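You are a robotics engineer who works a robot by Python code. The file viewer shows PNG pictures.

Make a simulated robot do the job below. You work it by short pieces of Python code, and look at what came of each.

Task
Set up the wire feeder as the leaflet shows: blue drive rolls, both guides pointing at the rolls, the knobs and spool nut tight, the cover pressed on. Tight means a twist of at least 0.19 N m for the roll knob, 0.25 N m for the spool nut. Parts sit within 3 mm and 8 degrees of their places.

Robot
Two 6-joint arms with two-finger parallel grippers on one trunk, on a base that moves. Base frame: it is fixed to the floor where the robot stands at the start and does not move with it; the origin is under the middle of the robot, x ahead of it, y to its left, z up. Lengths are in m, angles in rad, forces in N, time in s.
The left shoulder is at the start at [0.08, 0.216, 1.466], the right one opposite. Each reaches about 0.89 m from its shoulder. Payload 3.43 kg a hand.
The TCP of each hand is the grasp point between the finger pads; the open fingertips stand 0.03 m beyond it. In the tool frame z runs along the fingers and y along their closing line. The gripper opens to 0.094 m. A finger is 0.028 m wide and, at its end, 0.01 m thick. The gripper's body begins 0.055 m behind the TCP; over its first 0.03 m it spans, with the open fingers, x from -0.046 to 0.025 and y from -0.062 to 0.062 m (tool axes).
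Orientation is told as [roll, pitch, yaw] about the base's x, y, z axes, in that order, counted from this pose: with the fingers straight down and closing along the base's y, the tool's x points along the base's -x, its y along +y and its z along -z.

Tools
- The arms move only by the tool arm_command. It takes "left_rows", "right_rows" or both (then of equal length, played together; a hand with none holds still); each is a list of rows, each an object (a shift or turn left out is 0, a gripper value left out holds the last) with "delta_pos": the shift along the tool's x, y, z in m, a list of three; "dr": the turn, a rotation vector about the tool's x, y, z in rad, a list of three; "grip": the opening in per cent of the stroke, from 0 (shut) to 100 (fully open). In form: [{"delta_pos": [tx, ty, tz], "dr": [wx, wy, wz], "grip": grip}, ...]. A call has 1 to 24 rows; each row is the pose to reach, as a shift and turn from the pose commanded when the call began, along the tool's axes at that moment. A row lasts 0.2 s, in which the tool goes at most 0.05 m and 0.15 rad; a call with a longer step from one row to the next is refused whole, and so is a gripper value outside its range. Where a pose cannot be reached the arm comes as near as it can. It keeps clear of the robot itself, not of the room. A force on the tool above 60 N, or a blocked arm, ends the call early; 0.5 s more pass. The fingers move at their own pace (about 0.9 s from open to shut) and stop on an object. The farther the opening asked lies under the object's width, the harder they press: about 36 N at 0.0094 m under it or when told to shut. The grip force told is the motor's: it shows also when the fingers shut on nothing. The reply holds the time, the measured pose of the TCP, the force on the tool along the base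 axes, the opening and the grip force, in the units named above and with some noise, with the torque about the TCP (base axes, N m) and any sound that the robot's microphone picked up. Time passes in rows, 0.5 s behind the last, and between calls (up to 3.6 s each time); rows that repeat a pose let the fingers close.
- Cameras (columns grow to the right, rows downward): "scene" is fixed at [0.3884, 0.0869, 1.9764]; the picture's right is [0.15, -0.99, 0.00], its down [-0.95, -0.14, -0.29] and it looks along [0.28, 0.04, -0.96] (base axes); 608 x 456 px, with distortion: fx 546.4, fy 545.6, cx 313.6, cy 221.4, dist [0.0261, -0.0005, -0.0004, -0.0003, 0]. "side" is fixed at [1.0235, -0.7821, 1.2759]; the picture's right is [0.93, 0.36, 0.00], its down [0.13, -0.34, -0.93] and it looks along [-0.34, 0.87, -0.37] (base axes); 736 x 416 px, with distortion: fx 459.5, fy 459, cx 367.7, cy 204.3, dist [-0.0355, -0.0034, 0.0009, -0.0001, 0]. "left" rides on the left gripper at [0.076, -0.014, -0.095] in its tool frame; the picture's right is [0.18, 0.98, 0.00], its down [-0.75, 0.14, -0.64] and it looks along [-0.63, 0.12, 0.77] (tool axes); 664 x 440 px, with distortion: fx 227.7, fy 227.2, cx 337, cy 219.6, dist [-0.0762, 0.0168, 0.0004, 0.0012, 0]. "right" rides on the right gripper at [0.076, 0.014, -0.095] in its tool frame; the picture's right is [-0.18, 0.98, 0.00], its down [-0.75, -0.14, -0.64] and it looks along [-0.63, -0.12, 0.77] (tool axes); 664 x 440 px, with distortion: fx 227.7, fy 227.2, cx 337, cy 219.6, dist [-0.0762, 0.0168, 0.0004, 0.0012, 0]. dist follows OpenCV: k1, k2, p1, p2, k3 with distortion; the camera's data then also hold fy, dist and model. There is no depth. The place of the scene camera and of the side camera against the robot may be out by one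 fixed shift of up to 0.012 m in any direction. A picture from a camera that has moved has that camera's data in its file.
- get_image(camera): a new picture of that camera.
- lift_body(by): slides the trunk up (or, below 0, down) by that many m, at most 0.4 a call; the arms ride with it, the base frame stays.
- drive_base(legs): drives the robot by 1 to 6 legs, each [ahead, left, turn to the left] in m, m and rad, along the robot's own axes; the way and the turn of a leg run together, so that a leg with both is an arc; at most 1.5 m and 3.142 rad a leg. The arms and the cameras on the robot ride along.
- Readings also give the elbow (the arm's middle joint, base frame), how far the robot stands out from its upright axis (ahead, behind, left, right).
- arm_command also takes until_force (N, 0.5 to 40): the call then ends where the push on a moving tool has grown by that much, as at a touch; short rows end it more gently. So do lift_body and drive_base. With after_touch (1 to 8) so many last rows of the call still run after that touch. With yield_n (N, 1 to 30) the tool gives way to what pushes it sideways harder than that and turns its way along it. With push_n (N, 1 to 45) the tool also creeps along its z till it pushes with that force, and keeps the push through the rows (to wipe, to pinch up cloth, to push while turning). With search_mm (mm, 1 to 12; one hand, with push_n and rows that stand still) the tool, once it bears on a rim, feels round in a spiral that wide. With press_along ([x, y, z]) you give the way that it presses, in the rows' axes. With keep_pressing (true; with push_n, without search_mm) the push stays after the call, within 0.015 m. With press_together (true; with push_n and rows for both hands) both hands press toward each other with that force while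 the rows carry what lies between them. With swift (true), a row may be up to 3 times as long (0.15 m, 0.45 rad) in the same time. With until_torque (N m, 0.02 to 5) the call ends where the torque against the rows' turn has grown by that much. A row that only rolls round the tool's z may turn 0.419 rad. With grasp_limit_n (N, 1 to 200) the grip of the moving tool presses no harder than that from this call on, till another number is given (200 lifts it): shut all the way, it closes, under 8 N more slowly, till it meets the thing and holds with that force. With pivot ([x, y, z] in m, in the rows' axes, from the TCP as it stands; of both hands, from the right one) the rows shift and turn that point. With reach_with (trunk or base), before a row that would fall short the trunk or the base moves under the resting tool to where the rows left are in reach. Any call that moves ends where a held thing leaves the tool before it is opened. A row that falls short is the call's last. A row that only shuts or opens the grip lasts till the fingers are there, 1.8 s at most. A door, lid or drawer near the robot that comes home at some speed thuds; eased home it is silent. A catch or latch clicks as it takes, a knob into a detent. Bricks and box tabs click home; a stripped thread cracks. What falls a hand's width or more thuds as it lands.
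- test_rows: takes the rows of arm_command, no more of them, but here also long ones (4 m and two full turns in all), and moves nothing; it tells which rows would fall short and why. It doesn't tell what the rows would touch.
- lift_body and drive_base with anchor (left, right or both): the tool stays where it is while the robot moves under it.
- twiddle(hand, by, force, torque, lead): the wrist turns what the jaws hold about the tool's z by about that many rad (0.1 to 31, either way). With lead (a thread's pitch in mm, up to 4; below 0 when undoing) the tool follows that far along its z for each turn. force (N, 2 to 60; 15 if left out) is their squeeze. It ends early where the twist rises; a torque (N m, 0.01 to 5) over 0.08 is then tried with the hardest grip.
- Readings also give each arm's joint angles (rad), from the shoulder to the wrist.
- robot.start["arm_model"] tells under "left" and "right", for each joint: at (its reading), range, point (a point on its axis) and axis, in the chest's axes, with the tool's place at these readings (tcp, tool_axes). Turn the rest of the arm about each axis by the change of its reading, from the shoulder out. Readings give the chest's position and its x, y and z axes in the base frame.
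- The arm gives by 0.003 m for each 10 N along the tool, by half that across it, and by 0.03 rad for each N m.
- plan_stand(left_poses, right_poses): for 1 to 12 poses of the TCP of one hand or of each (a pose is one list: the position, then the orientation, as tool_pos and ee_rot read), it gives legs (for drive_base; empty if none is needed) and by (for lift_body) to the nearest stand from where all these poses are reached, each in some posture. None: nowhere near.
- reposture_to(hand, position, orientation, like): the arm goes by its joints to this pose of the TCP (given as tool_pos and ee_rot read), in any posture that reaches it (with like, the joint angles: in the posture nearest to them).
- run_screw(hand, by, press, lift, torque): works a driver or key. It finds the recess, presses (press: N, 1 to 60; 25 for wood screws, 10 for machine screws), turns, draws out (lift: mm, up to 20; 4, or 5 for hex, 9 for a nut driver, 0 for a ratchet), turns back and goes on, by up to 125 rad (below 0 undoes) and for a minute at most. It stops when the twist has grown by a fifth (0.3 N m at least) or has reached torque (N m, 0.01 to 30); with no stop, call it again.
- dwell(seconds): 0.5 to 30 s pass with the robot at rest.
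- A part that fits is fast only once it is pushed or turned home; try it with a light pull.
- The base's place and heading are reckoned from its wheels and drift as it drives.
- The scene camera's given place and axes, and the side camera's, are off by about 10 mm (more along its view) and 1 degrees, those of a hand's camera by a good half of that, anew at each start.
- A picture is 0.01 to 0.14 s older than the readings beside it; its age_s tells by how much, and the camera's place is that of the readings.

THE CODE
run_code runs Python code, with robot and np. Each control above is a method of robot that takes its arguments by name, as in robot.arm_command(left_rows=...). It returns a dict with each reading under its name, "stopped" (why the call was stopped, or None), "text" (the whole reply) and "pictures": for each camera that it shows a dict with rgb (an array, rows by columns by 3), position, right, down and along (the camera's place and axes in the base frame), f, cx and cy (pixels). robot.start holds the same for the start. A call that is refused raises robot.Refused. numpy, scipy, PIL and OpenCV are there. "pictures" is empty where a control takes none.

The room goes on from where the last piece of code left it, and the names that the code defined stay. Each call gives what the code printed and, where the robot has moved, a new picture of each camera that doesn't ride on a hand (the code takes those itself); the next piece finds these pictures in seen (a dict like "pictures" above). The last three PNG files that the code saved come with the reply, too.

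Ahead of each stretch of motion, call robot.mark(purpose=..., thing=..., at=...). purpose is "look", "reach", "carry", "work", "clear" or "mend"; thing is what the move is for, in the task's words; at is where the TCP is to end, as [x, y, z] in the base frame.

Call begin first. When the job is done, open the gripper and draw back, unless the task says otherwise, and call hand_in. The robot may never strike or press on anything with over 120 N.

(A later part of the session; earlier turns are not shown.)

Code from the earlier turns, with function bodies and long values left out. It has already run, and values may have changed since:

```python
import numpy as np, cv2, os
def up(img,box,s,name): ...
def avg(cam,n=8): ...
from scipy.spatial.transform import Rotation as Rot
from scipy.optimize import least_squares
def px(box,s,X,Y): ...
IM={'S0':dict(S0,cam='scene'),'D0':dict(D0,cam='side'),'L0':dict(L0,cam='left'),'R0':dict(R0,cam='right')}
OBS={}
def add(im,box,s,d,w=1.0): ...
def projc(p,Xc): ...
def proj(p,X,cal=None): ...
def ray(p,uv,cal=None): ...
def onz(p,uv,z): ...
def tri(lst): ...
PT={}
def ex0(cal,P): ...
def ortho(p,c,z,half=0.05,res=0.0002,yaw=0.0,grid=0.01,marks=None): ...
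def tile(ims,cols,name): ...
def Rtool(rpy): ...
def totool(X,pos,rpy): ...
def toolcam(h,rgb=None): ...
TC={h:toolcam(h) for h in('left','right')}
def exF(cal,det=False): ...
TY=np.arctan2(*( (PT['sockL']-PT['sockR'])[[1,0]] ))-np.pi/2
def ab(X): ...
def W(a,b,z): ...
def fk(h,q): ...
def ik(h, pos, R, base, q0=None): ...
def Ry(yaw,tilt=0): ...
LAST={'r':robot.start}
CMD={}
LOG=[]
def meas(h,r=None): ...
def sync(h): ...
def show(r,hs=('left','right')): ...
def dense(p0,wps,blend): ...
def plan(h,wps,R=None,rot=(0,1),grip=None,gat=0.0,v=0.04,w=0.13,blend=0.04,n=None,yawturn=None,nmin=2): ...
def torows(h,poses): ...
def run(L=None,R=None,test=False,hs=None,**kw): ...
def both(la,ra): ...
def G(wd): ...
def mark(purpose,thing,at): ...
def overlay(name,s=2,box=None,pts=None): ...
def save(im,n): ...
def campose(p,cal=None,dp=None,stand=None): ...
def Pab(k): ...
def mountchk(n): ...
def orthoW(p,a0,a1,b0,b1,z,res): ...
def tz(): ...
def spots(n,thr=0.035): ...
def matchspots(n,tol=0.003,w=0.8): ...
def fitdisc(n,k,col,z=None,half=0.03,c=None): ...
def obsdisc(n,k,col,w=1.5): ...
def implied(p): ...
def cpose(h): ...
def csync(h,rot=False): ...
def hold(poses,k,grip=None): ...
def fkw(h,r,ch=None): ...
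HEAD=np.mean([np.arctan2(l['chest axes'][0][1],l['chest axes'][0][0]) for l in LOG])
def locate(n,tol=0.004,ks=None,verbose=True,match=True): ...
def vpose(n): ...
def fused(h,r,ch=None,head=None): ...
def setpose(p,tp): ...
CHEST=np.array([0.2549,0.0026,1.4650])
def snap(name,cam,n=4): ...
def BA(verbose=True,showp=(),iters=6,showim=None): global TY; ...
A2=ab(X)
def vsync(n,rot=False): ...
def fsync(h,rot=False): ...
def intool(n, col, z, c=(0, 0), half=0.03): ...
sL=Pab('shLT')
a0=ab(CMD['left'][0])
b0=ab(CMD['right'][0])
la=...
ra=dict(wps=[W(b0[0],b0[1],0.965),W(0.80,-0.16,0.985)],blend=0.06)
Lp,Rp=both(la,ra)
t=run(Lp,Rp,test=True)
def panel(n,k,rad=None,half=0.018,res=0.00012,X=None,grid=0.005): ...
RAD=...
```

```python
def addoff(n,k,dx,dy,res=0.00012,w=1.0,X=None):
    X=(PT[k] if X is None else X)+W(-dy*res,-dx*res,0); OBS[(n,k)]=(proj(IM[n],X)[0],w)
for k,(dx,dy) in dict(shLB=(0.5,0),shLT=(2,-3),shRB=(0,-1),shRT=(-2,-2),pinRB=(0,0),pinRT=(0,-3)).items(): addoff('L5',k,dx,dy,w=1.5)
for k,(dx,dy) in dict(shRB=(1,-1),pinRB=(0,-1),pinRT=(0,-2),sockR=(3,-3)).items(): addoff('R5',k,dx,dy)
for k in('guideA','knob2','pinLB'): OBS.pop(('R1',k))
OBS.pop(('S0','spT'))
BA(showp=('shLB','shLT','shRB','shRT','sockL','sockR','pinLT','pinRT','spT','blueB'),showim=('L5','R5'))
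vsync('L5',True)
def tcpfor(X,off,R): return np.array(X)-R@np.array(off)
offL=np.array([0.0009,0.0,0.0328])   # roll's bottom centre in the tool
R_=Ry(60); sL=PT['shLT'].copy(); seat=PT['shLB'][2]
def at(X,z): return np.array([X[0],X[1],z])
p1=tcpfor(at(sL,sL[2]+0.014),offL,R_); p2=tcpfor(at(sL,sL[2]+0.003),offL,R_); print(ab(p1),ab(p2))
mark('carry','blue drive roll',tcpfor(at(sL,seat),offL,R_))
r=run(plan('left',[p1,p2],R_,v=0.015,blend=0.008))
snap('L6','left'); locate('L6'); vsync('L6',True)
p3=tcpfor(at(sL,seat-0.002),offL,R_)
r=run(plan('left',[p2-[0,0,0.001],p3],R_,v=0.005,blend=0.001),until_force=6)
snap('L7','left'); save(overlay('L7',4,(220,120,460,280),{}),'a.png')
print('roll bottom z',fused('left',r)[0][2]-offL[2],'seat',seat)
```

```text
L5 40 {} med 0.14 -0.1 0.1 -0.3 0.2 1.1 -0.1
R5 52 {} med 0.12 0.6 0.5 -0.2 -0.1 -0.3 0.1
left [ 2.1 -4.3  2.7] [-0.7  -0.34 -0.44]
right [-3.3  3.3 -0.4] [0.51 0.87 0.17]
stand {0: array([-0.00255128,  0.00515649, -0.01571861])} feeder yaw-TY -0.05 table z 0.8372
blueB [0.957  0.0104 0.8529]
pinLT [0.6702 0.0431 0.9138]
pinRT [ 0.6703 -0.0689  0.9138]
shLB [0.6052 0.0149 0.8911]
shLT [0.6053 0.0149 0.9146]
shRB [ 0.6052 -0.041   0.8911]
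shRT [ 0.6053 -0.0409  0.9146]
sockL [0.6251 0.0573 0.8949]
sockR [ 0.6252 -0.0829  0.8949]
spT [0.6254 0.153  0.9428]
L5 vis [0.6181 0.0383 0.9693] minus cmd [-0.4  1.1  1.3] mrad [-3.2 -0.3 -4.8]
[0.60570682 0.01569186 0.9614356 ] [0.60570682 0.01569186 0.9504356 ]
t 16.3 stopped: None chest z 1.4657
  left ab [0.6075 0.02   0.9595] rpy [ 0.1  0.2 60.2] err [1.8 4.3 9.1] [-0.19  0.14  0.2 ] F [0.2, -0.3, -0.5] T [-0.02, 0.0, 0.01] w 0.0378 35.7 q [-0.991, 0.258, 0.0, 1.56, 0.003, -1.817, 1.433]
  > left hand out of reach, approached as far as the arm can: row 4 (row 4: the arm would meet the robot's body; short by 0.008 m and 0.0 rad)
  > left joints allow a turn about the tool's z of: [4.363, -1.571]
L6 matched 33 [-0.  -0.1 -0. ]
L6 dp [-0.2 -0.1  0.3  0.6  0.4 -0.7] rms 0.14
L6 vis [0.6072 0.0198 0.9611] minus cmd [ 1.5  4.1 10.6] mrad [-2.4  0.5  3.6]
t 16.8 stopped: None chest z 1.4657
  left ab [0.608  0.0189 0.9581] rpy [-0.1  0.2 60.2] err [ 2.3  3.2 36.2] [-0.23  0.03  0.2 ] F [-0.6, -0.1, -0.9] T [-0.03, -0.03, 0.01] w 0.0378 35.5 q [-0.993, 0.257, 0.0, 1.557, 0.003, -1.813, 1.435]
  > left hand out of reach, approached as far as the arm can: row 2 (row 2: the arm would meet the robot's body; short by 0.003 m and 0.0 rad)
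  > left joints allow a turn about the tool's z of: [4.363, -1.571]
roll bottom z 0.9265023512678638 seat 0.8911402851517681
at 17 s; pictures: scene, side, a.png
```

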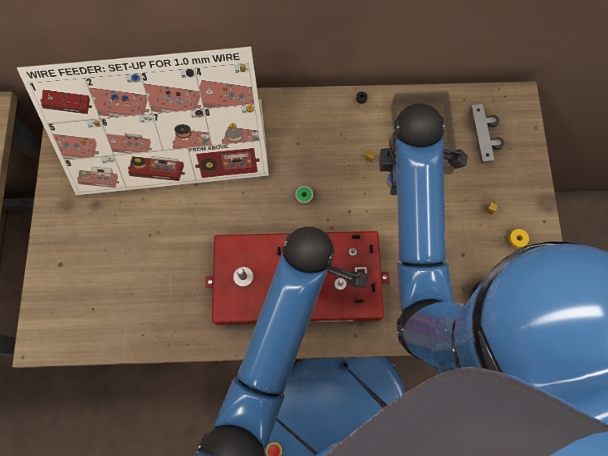

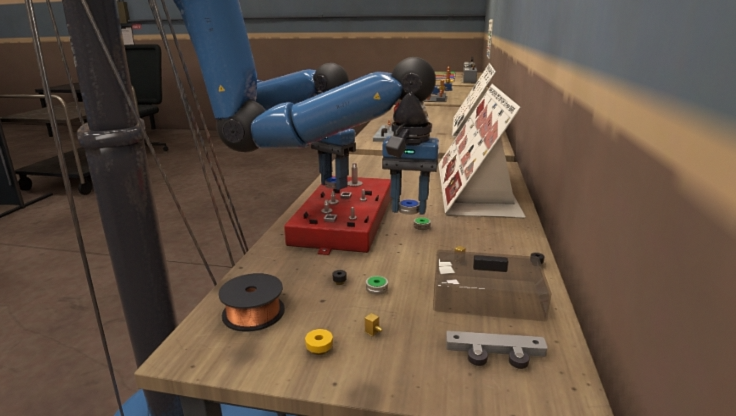

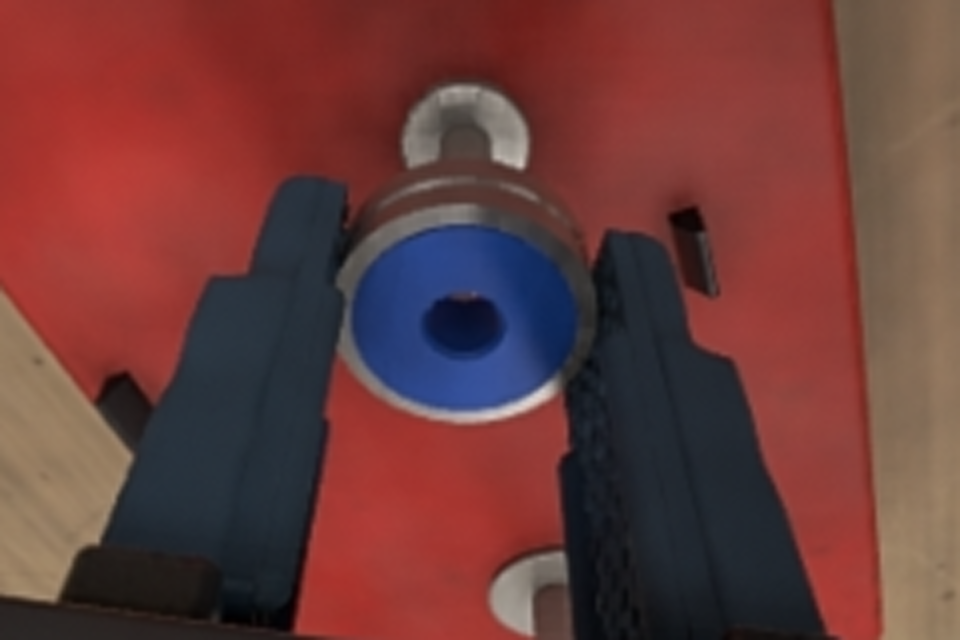

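```python
locate('L7'); vsync('L7',True); fsync('right')
print(LAST['r']['left_elbow'],ab(LAST['r']['left_elbow']),ab(LAST['r']['right_elbow']))
pl=plan('left',[p2,p3],R_,v=0.008,blend=0.001)
print('alone'); t=run(pl,test=True)
pr_=plan('right',[W(0.82,-0.33,0.985)])
n=len(pr_); L2_=[(CMD['left'][0],CMD['left'][1],None)]*n+pl
print('right away'); t=run(L2_,pr_,test=True)
for yaw in (20,90):
    Rr=Ry(yaw); print('yaw',yaw); t=run(plan('left',[CMD['left'][0]],Rr)+[(p,Rr,None) for p,_,_ in pl],test=True)
for z in (1.465,1.44,1.42,1.40):
    for p in (p2,p3): print(z,ik('left',p,R_,(CHEST[0],CHEST[1],HEAD,z),LAST['r']['left_joint angles'])[0].round(3))
```

```text
L7 matched 32 [ 0.6 -1.  -0. ]
L7 dp [-0.6  0.6  0.2  1.2  0.5 -0.7] rms 0.22
L7 vis [0.6067 0.0197 0.9596] minus cmd [ 1.   4.  37.6] mrad [-2.   0.3  3.6]
[0.286, 0.1834, 1.1245] [0.31092875 0.13694842 1.1245    ] [ 0.49023401 -0.16785918  1.1028    ]
alone
left hand would fall short: row 2, 3, 4, 5, 6, 7 (row 2: the arm would meet the robot's body; short by 0.007 m and 0.0 rad; no clear posture reaches the last pose from here; it does with the base -0.1 m ahead and 0.0 to the left; it does with the tool turned by [-0.087, -0.244, 0.0] rad about the base axes; with reach_with the robot looks for a place from which the rows are in reach)
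right away
left hand would fall short: row 9, 10, 11, 12, 13, 14 (row 9: the arm would meet the robot's body; short by 0.008 m and 0.0 rad; no clear posture reaches the last pose from here; it does with the base -0.1 m ahead and 0.0 to the left; it does with the tool turned by [-0.087, -0.244, 0.0] rad about the base axes; with reach_with the robot looks for a place from which the rows are in reach)
yaw 20
left hand would fall short: row 4, 5, 6, 7, 8, 9, 10, 11, 12, 13, 14, 15 (row 4: the arm would meet the robot's body; short by 0.0 m and 0.07 rad; no clear posture reaches the last pose from here; it does with the base -0.1 m ahead and 0.0 to the left; it does with the tool turned by [-0.227, -0.122, 0.0] rad about the base axes; with reach_with the robot looks for a place from which the rows are in reach)
yaw 90
left hand would fall short: row 4, 5, 6, 7, 8, 9, 10, 11, 12, 13 (row 4: the arm would meet the robot's body; short by 0.0 m and 0.122 rad; no clear posture reaches the last pose from here; it does with the base -0.1 m ahead and 0.0 to the left; it does with the tool turned by [-0.157, -0.209, 0.0] rad about the base axes; with reach_with the robot looks for a place from which the rows are in reach)
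1.465 [-1.002  0.255  0.     1.531  0.    -1.786  1.439]
1.465 [-1.002  0.251  0.     1.448  0.    -1.698  1.439]
1.44 [-1.002  0.265  0.     1.596  0.    -1.861  1.439]
1.44 [-1.002  0.254  0.     1.521  0.    -1.775  1.439]
1.42 [-1.002  0.276  0.     1.644  0.    -1.92   1.439]
1.42 [-1.002  0.261  0.     1.575  0.    -1.836  1.439]
1.4 [-1.002  0.29   0.     1.688  0.    -1.978  1.439]
1.4 [-1.002  0.271  0.     1.624  0.    -1.895  1.439]
at 17 s; pictures: scene, side
```

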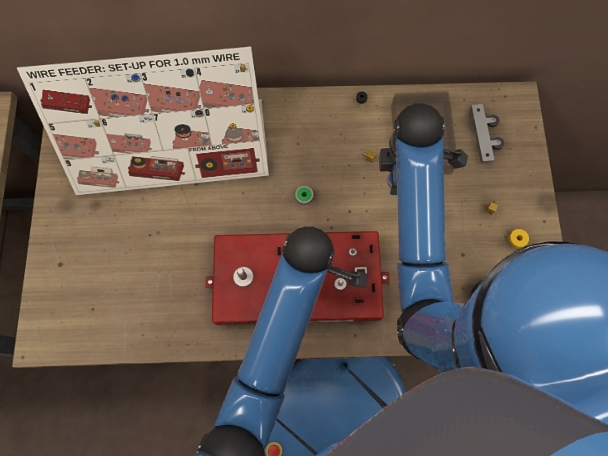

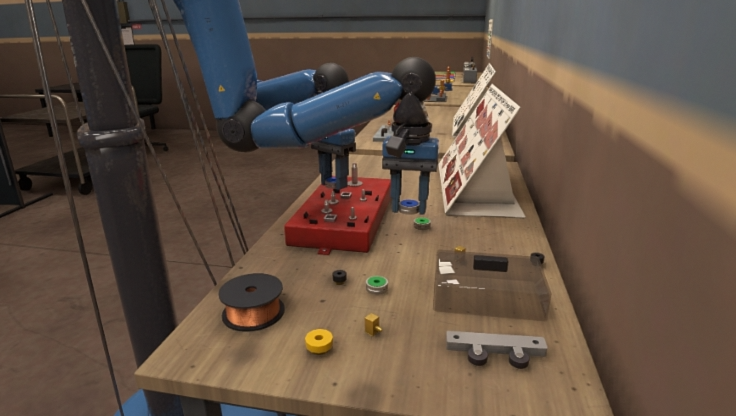

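```python
ODO=np.zeros(3)   # my frame = Rz(ODO[2])*odometry + ODO[:2]
def odo(p): return Rot.from_euler('z',ODO[2]).apply(p)+[ODO[0],ODO[1],0]
def meas(h,r=None):
    r=r or LAST['r']; return odo(np.array(r[h+'_tool_pos'],float)),Rot.from_euler('z',ODO[2]).as_matrix()@Rtool(r[h+'_ee_rot'])
BASE={'xy':CHEST[:2].copy(),'h':HEAD,'z':[1.465]}   # odometry frame
def newbase(r):
    BASE['xy']=(np.array(r['chest position'][:2])+np.array(r['robot x, y, heading'][:2]))/2; BASE['h']=(np.arctan2(r['chest axes'][0][1],r['chest axes'][0][0])+r['robot x, y, heading'][2])/2
def chestz(r): return 1.465+0.043-r['trunk travel left (down, up)'][1]
def fused(h,r):
    p,R,_=fk(h,r[h+'_joint angles']); Rb=Rot.from_euler('z',BASE['h']).as_matrix()
    p=odo(Rb@p+np.r_[BASE['xy'],0.5*(chestz(r)+r['chest position'][2]) if abs(chestz(r)-1.465)>0.0005 else 1.465]); R=Rot.from_euler('z',ODO[2]).as_matrix()@Rb@R
    pm,Rm=meas(h,r)
    return 0.75*p+0.25*pm, Rot.from_rotvec(0.25*Rot.from_matrix(Rm@R.T).as_rotvec()).as_matrix()@R
print([ (l['chest position'],l['robot x, y, heading'],l['trunk travel left (down, up)']) for l in LOG[-4:]])
mark('mend','blue drive roll',CMD['left'][0])
r=robot.drive_base(legs=[[0,0,-0.09]],anchor='left')
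LAST['r']=r; newbase(r); fsync('left',True); fsync('right',True); show(r); print(BASE,r['chest position'],r['robot x, y, heading'])
snap('L8','left'); snap('R8','right')
for n in('L8','R8'): matchspots(n,0.005)
save(overlay('L8',pts={k:v for k,v in PT.items() if 'spot' not in k}),'a.png'); save(overlay('R8',pts={k:v for k,v in PT.items() if 'spot' not in k}),'b.png')
```

```text
[([0.2549, 0.0027, 1.465], [0.256, 0.0029, 0.765], [-0.797, 0.043]), ([0.256, 0.0042, 1.4657], [0.256, 0.0029, 0.765], [-0.797, 0.043]), ([0.2557, 0.004, 1.4657], [0.256, 0.0029, 0.765], [-0.797, 0.043]), ([0.2556, 0.0038, 1.4657], [0.256, 0.0029, 0.765], [-0.797, 0.043])]
t 18.2 stopped: None chest z 1.4657
  left ab [0.608  0.0194 0.9581] rpy [ 0.1  0.  60.1] err [ 1.1 -0.8 -1.1] [0.01 0.01 0.04] F [0.2, -0.1, -1.1] T [0.04, -0.02, 0.03] w 0.0378 35.9 q [-0.932, 0.211, 0.0, 1.62, 0.0, -1.833, 1.459]
  right ab [ 0.7866 -0.2063  0.9843] rpy [ 0.2  0.1 84.9] err [ 1.2 -0.4  0.2] [-0.04  0.05  0.05] F [-0.2, 0.4, -0.5] T [0.02, 0.03, 0.02] w 0.038 35.7 q [0.586, 0.033, 0.0, 1.922, 0.0, -1.957, -1.545]
{'xy': array([0.25475, 0.0038 ]), 'h': np.float64(0.6769947547713602), 'z': [1.465]} [0.2556, 0.0039, 1.4657] [0.2539, 0.0037, 0.676]
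L8 matched 30 [-0.4  0.3 -0. ]
R8 matched 58 [ 0.8  1.3 -0. ]
at 18 s; pictures: scene, side, a.png, b.png
```

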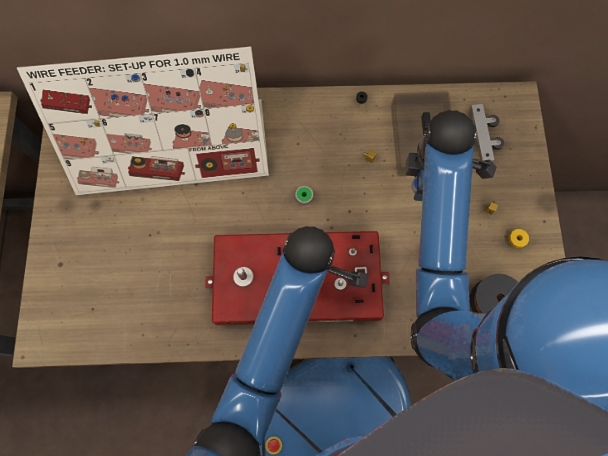

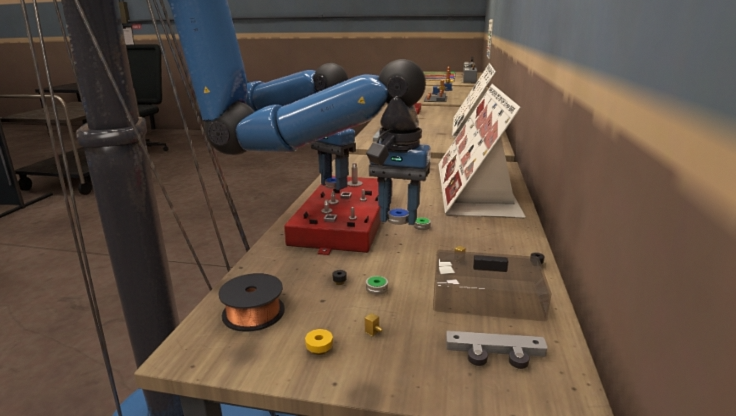

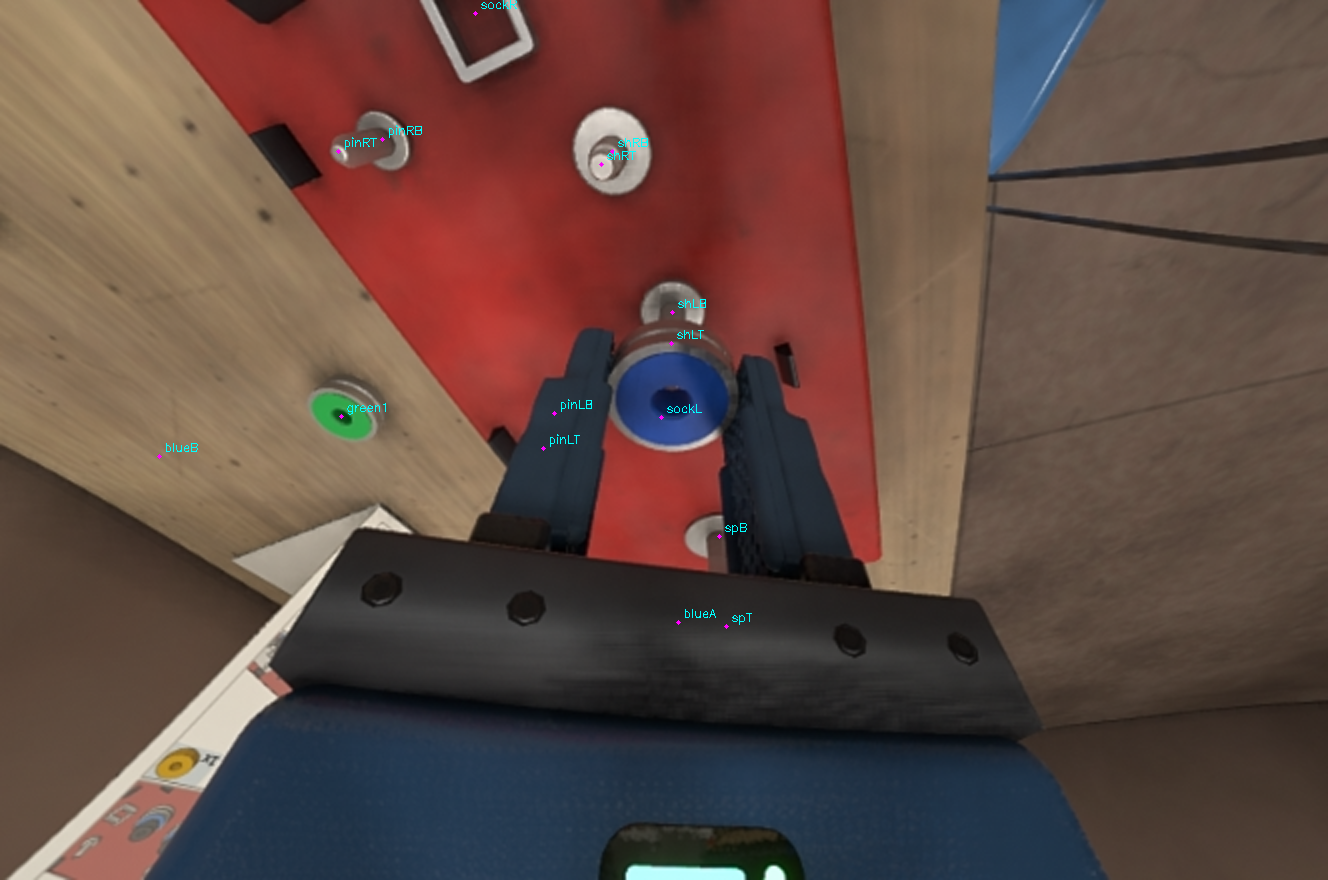

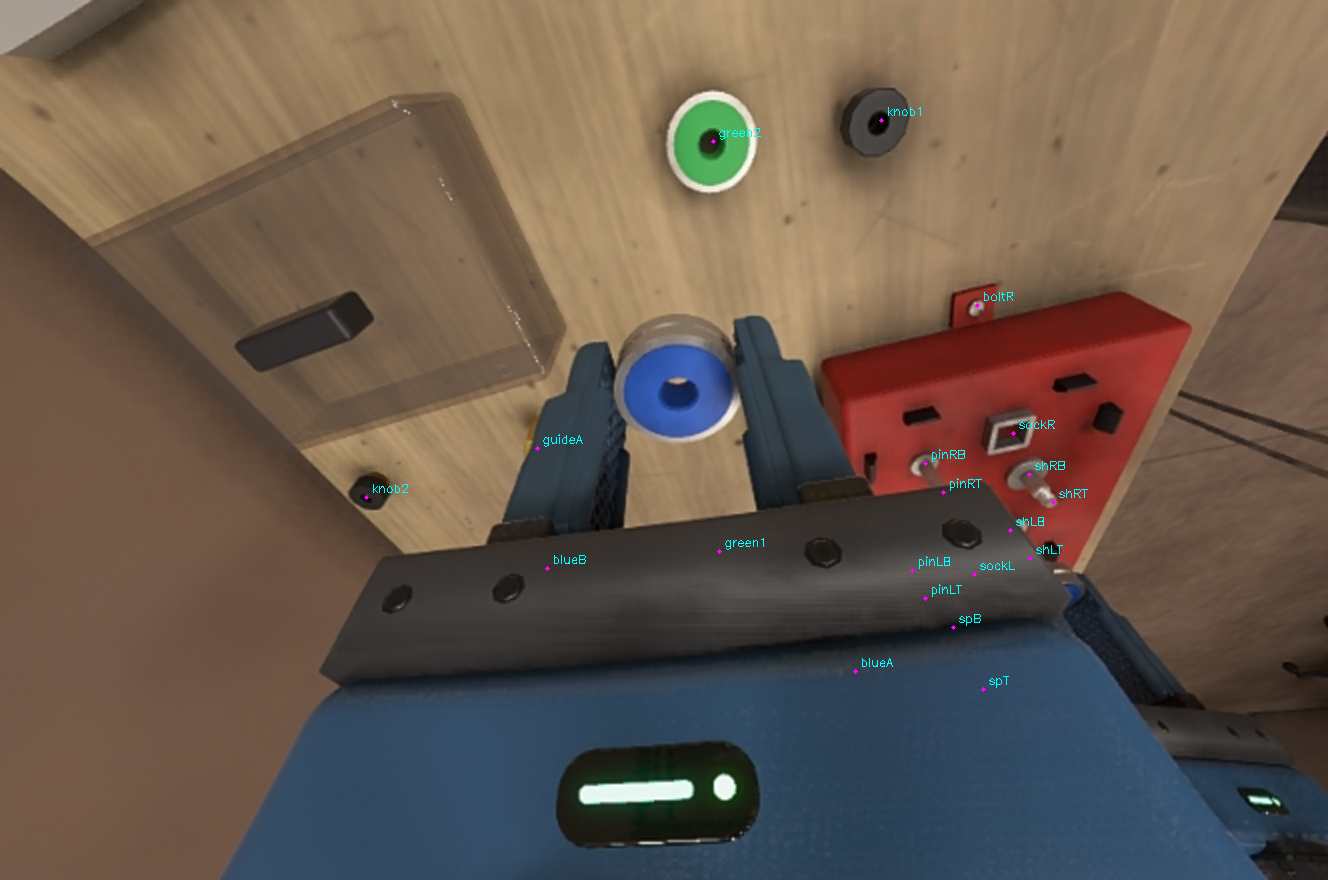

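```python
def refit_odo(ns):
    global ODO
    A=[];B=[]
    for n in ns:
        IM[n]['dp']=np.zeros(6)
    def f(x):
        r=[]
        for n in ns:
            p=IM[n]; ks=[k for (i,k) in OBS if i==n and k in PT]; t,R=campose(p,None,np.zeros(6),x)
            r.append(((projc(p,(np.array([PT[k] for k in ks])-t)@R)-np.array([OBS[(n,k)][0] for k in ks]))/0.3/np.sqrt(len(ks))).ravel())
        return np.concatenate(r)
    x=least_squares(f,np.zeros(3),loss='soft_l1',f_scale=0.3,x_scale=1e-3).x; Rz=Rot.from_euler('z',x[2])
    ODO=np.r_[Rz.apply([ODO[0],ODO[1],0])[:2]+x[:2],ODO[2]+x[2]]; print('ODO',ODO)
    for n in ns:
        p,R=IM[n]['tool']; setpose(IM[n],(Rz.apply(p)+[x[0],x[1],0],Rz.as_matrix()@R)); locate(n)
refit_odo(['L8','R8'])
vsync('L8',True); vsync('R8',True)
tile([panel('L8',k,RAD.get(k)) for k in('shLB','shRB','shRT','pinRB','pinRT')]+[panel('R8',k,RAD.get(k)) for k in('shRB','shRT','pinRB','sockR')]+[panel('R8','knob1',[0.0125],0.02)],5,'a.png')
pl=plan('left',[p2,p3],R_,v=0.008,blend=0.001); t=run(pl,test=True)
```

```text
ODO [-0.00048081  0.0001632  -0.00120978]
L8 matched 31 [-0.7 -0.6 -0. ]
L8 dp [ 0.3  0.1  0.3  0.1 -0.1  0.8] rms 0.21
R8 matched 55 [ 0.4  0.5 -0. ]
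R8 dp [-0.   0.  -0.4 -1.1  0.5  0.6] rms 0.73
L8 vis [0.6067 0.0197 0.9595] minus cmd [-0.2 -0.4  0.3] mrad [ 0.1 -0.1 -0.4]
R8 vis [ 0.7845 -0.2067  0.9836] minus cmd [-0.8 -0.8 -0.5] mrad [-1.1  0.5 -0.7]
every row is in reach
at 18 s; pictures: scene, side, a.png
```

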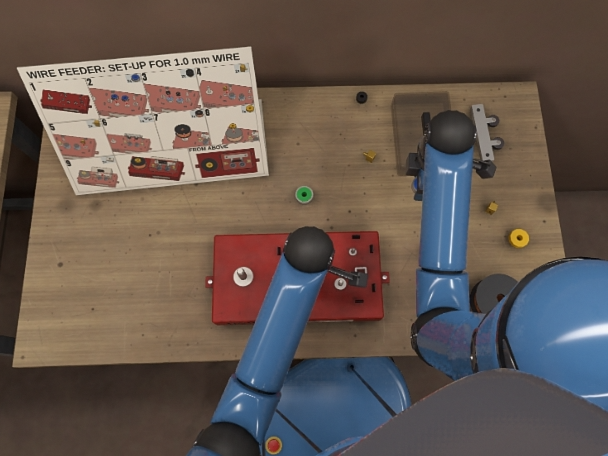

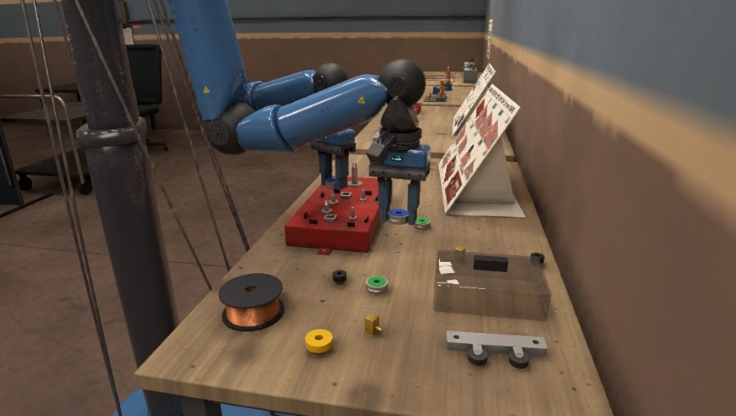

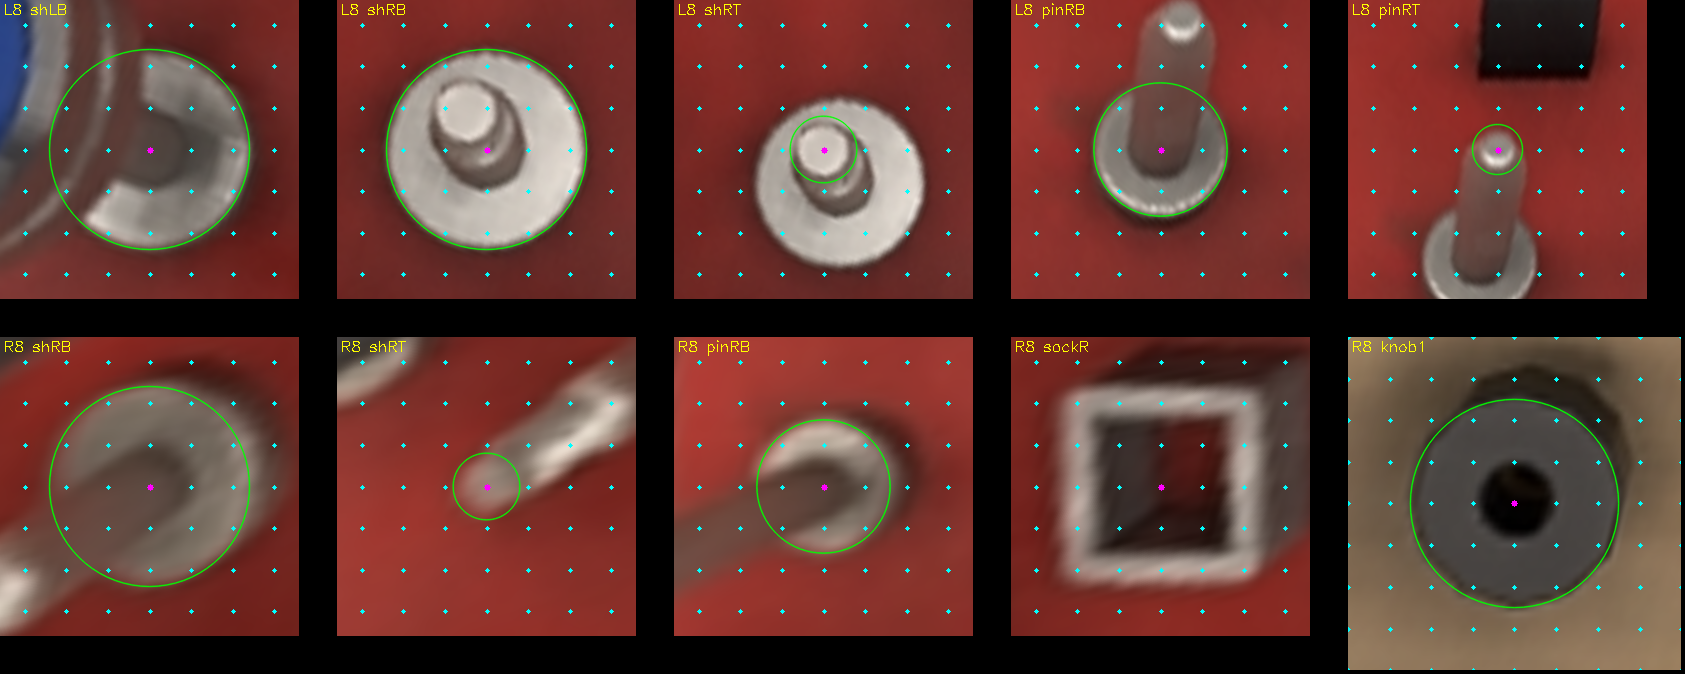

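```python
mark('carry','blue drive roll',tcpfor(at(sL,seat),offL,R_))
r=run(plan('left',[p2+[0,0,0.002],p3],R_,v=0.005,blend=0.003),until_force=6)
snap('L9','left'); locate('L9'); print('roll bottom',ab(vpose('L9')[0]+vpose('L9')[1]@offL),'seat',ab(PT['shLB']))
save(overlay('L9',4,(220,120,460,280),{}),'a.png')
```

```text
t 21.0 stopped: stopped in row 10 (left hand): the force on the tool changed by as much as was asked; the commanded pose now lies on the row's line, as far along as the tool got chest z 1.4657
  left ab [0.6075 0.0151 0.9246] rpy [ 0.1  0.  60.1] err [ 1.8 -0.6  2.7] [0.02 0.05 0.07] F [-0.6, 0.2, 1.8] T [-0.01, 0.01, 0.04] w 0.0378 35.9 q [-0.941, 0.206, 0.0, 1.517, 0.0, -1.723, 1.468]
  > left joints allow a turn about the tool's z of: [4.363, -1.396]
  > stopped in row 10 (left hand): the force on the tool changed by as much as was asked; the commanded pose now lies on the row's line, as far along as the tool got
L9 matched 20 [ 1.5  0.2 -0. ]
L9 dp [-0.4  0.  -0.4 -0.   0.5  0.6] rms 0.14
roll bottom [0.60564275 0.0148377  0.89139371] seat [0.60519537 0.0149377  0.89114029]
at 21 s; pictures: scene, side, a.png
```

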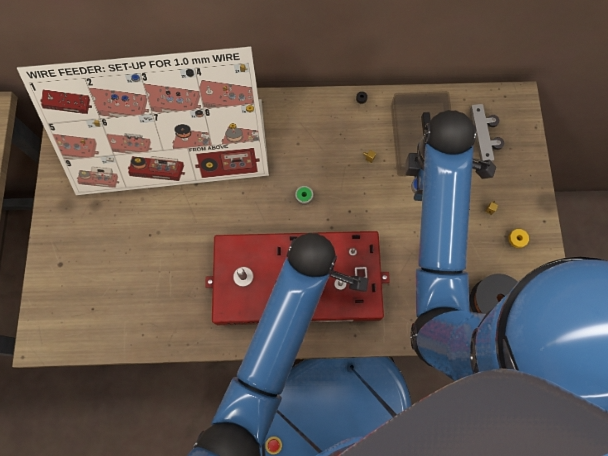

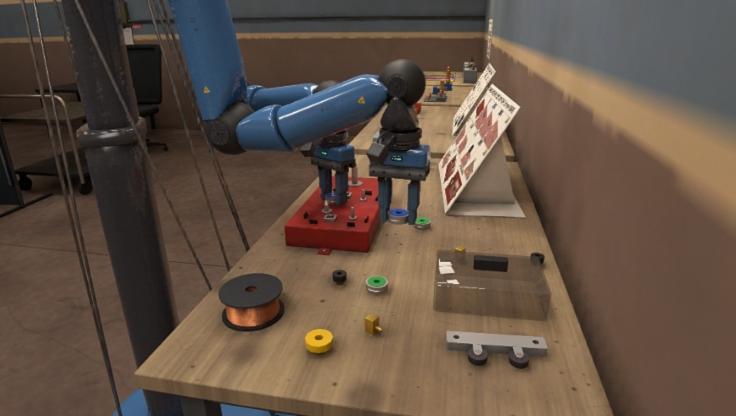

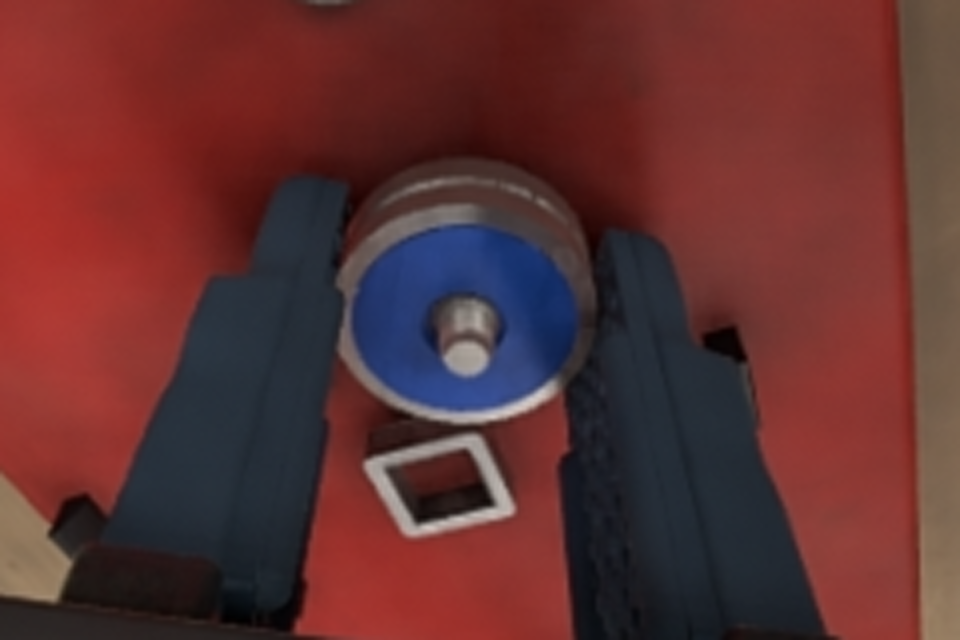

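```python
vsync('L9',False)
mark('work','blue drive roll',CMD['left'][0])
r=run(plan('left',[CMD['left'][0]-[0,0,0.005]],v=0.002),until_force=12)
print(r['text'])
```

```text
L9 vis [0.6061 0.0156 0.9242] minus cmd [ 0.4 -0.1  2.3] mrad [0.1 0.5 1.2]
t 22.1 stopped: None chest z 1.4653
  left ab [0.6074 0.0152 0.9246] rpy [-0.2  0.  60.2] err [ 1.3 -0.5  5.4] [-0.06 -0.16  0.13] F [-1.4, 1.2, 10.1] T [0.0, 0.04, -0.05] w 0.0378 35.9 q [-0.941, 0.206, 0.0, 1.515, 0.0, -1.719, 1.468]
  > left joints allow a turn about the tool's z of: [4.363, -1.396]
time: 22.1
left_tool_pos: [0.5981, 0.1095, 0.9246]
left_ee_rot: [-0.003, 0.0, 1.206]
left_contact_force: [-1.4, 1.2, 10.1]
left_ft_torque: [0.0, 0.04, -0.05]
left_width: 0.0378
left_finger_force: 35.9
left_joint angles: [-0.941, 0.206, 0.0, 1.515, 0.0, -1.719, 1.468]
left_elbow: [0.2871, 0.1909, 1.119]
right_tool_pos: [0.8066, -0.0805, 0.9847]
right_ee_rot: [0.001, 0.001, 1.637]
right_contact_force: [-0.1, -0.3, -0.4]
right_ft_torque: [-0.02, -0.01, 0.02]
right_width: 0.038
right_finger_force: 35.6
right_joint angles: [0.586, 0.033, 0.0, 1.922, 0.0, -1.957, -1.545]
right_elbow: [0.5007, -0.1113, 1.1048]
left joints allow a turn about the tool's z of: [4.363, -1.396]
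trunk travel left (down, up): [-0.797, 0.043]
robot x, y, heading: [0.2539, 0.0038, 0.677]
stands out: [0.431, 0.374, 0.372, 0.492]
chest position: [0.2551, 0.0028, 1.4653]
chest axes: [[0.7786, 0.6276, 0.0003], [-0.6276, 0.7786, -0.0003], [-0.0005, 0.0, 1.0]]
at 22 s; pictures: scene, side
```

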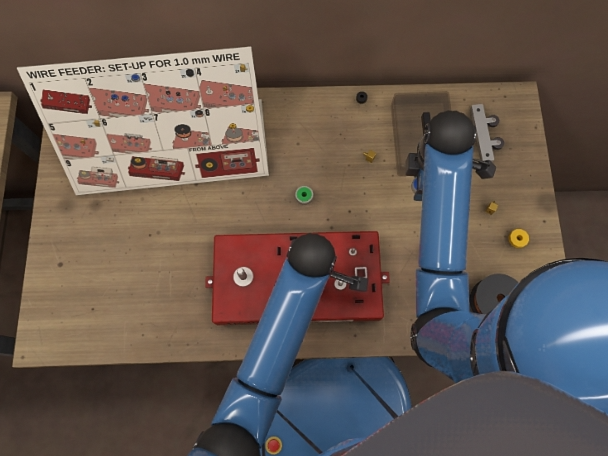

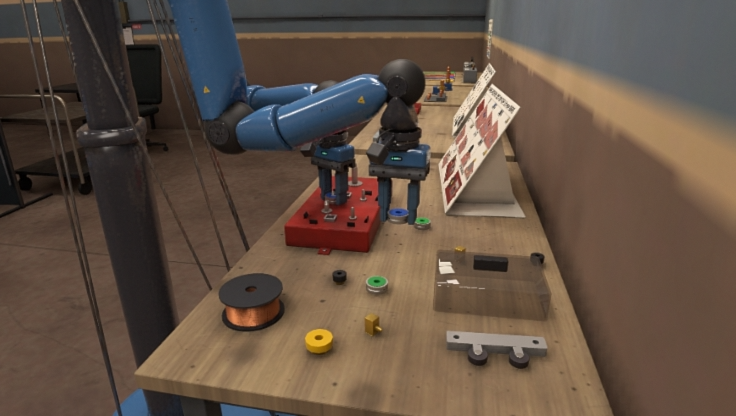

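```python
pL,RL=CMD['left']
mark('clear','blue drive roll',pL+[0,0,0.004])
r=run([(pL+[0,0,0.004],RL,None),(pL+[0,0,0.004],RL,G(0.05)),(pL+[0,0,0.004],RL,None)])
offR=np.array([-0.0015,-0.0003,0.0329]); R_=Ry(90); sR=PT['shRT'].copy()
a0=ab(CMD['left'][0])
la=dict(wps=[W(a0[0],a0[1],0.995),W(0.59,0.17,1.005),W(0.58,0.36,1.0)],R=Ry(35),rot=(0.25,1),blend=0.045)
ph=tcpfor(at(sR,sR[2]+0.012),offR,R_)
ra=dict(wps=[W(0.68,-0.11,0.985),ph+[0,0,0.018],ph],R=R_,blend=0.02,v=0.03)
Lp,Rp=both(la,ra); Rp=[(CMD['right'][0],CMD['right'][1],None)]*3+Rp; print(len(Lp),len(Rp))
t=run(Lp,Rp+plan('right',[ph],R_)[-1:]+[(ph-[0,0,0.038],R_,None)],test=True)
if 'every row' in t['text']:
    mark('carry','blue drive roll',ph)
    r=run(Lp,Rp)
    snap('R10','right'); locate('R10'); print(intool('R10','blue',0.0172))
    save(overlay('R10',pts={k:v for k,v in PT.items() if 'spot' not in k}),'a.png')
    tile([panel('R10',k,RAD.get(k)) for k in('shRB','pinRB','pinRT','sockR','pinLB')],5,'b.png')
```

```text
t 23.2 stopped: None chest z 1.465
  left ab [0.605  0.0152 0.9236] rpy [-0.1  0.  60.2] err [-1.1 -0.4  0.4] [-0.02 -0.05  0.13] F [-0.3, -0.2, -0.4] T [-0.04, -0.02, -0.01] w 0.0499 0.1 q [-0.942, 0.201, 0.0, 1.52, 0.0, -1.721, 1.47]
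  > left joints allow a turn about the tool's z of: [4.363, -1.396]
13 16
every row is in reach
t 26.9 stopped: None chest z 1.465
  left ab [0.5796 0.359  0.999 ] rpy [ 0.1 -0.1 35.2] err [-0.4 -1.  -1. ] [ 0.12 -0.04  0.09] F [0.2, -0.4, 0.9] T [0.0, -0.01, 0.0] w 0.0499 0.1 q [-0.087, 0.164, 0.0, 1.812, -0.002, -1.974, 0.178]
  right ab [ 0.6056 -0.0417  0.9589] rpy [-0.1 -0.2 90.1] err [ 0.7  0.8 -0.6] [ 0.24 -0.08 -0.02] F [0.0, 0.1, -0.2] T [-0.01, 0.01, 0.03] w 0.038 35.4 q [-0.15, -0.354, 0.0, 2.201, 0.003, -1.841, -0.897]
  > left joints allow a turn about the tool's z of: [3.142, -2.793]
  > right joints allow a turn about the tool's z of: [3.84, -2.094]
R10 matched 34 [ 0.8  0.2 -0. ]
R10 dp [ 0.8  0.2 -0.7 -0.5  0.9  1.2] rms 0.17
(array([-0.00143364, -0.00039701,  0.0172    ]), np.float64(0.03249340179292077))
at 27 s; pictures: scene, side, a.png, b.png
```

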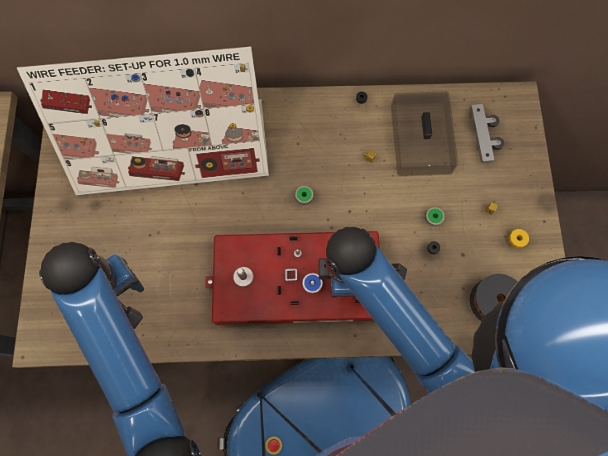

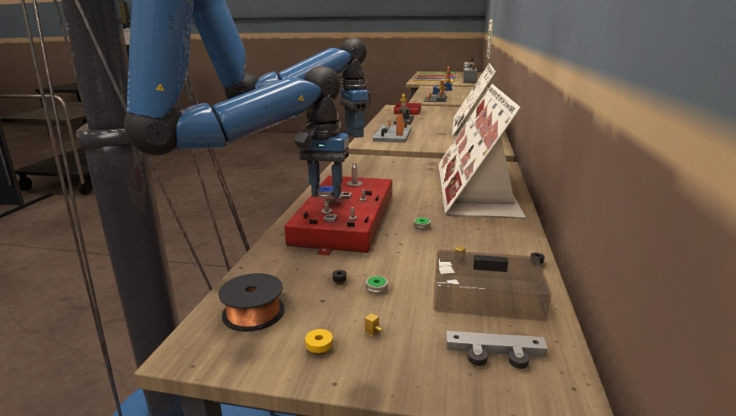

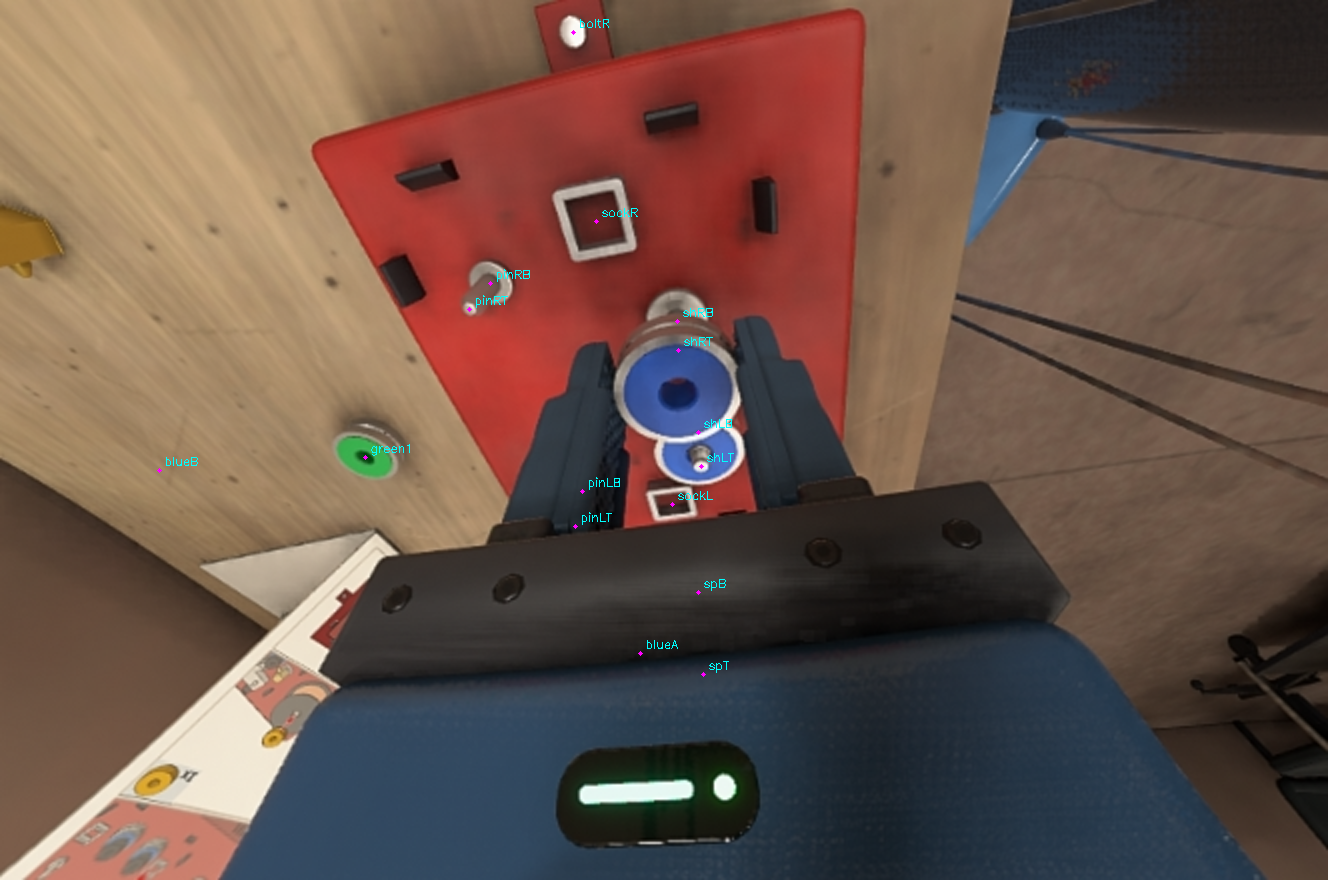

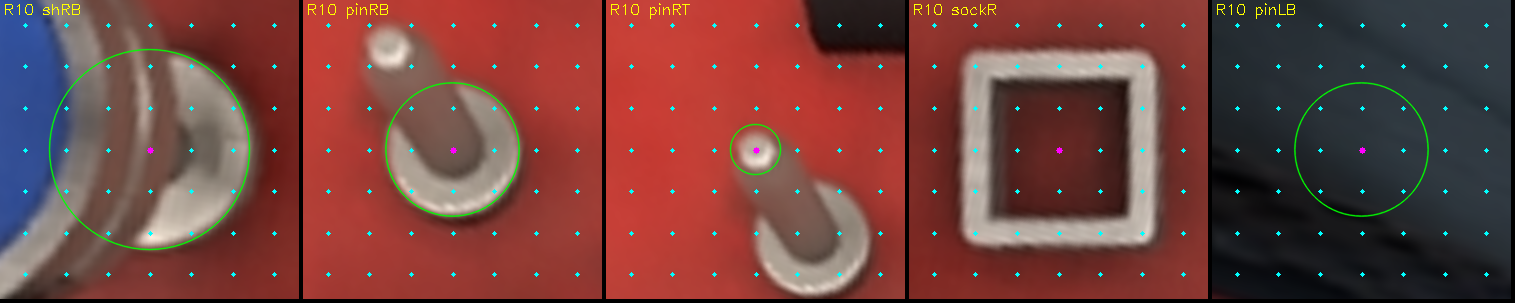

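```python
for k,(dx,dy) in dict(shRB=(1,0),pinRB=(0,-0.5),pinRT=(0.5,-1),sockR=(0.5,-2.5)).items(): addoff('R10',k,dx,dy,w=1.5)
for k,(dx,dy) in dict(shLB=(0,0),shRB=(0,0),shRT=(-1,-2),pinRB=(0,-1),pinRT=(0,-1)).items(): addoff('L8',k,dx,dy,w=1.5)
addoff('R8','knob1',2,-2,w=1.5)
BA(showp=('shLT','shRT','sockL','sockR','knob1'),showim=('R10',))
vsync('R10',True); sR=PT['shRT'].copy(); seat=PT['shRB'][2]
p2=tcpfor(at(sR,sR[2]+0.005),offR,R_); p3=tcpfor(at(sR,seat-0.006),offR,R_)
mark('carry','blue drive roll',tcpfor(at(sR,seat),offR,R_))
r=run(None,plan('right',[p2,p3],R_,v=0.005,blend=0.003),until_force=10)
snap('R11','right'); locate('R11'); print('roll bottom',ab(vpose('R11')[0]+vpose('R11')[1]@offR),'seat',ab(PT['shRB']))
save(overlay('R11',4,(220,120,460,280),{}),'a.png')
```

```text
R10 38 {} med 0.07 0.5 0.1 -0.5 -0.3 0.2 0.5
left [ 2.1 -4.4  2.6] [-0.73 -0.33 -0.44]
right [-3.4  3.4 -0.3] [0.53 0.92 0.17]
stand {0: array([-0.0024589 ,  0.00502618, -0.01574177])} feeder yaw-TY -0.01 table z 0.8373
knob1 [ 0.6845 -0.2439  0.8567]
shLT [0.6052 0.0148 0.9148]
shRT [ 0.6053 -0.041   0.9148]
sockL [0.6251 0.0572 0.895 ]
sockR [ 0.6253 -0.083   0.8951]
R10 vis [ 0.6055 -0.0421  0.9581] minus cmd [ 0.6  0.3 -1.4] mrad [ 5.6 -1.7 -1.5]
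t 29.8 stopped: stopped in row 11 (right hand): the force on the tool changed by as much as was asked; the commanded pose now lies on the row's line, as far along as the tool got chest z 1.4649
  right ab [ 0.6044 -0.0432  0.9237] rpy [-0.1  0.2 90. ] err [-0.6 -0.7  5.6] [-0.15 -0.14 -0.08] F [0.1, -0.1, 0.8] T [0.04, -0.01, 0.01] w 0.038 35.9 q [-0.157, -0.363, 0.0, 2.1, -0.003, -1.737, -0.892]
  > right joints allow a turn about the tool's z of: [3.84, -2.094]
  > stopped in row 11 (right hand): the force on the tool changed by as much as was asked; the commanded pose now lies on the row's line, as far along as the tool got
R11 matched 22 [-0.4  0.2 -0. ]
R11 dp [ 0.6  0.1 -0.1 -0.8 -0.3  0.2] rms 0.09
roll bottom [ 0.60515855 -0.04132204  0.89114731] seat [ 0.6051923  -0.04109609  0.89117953]
at 30 s; pictures: scene, side, a.png
```

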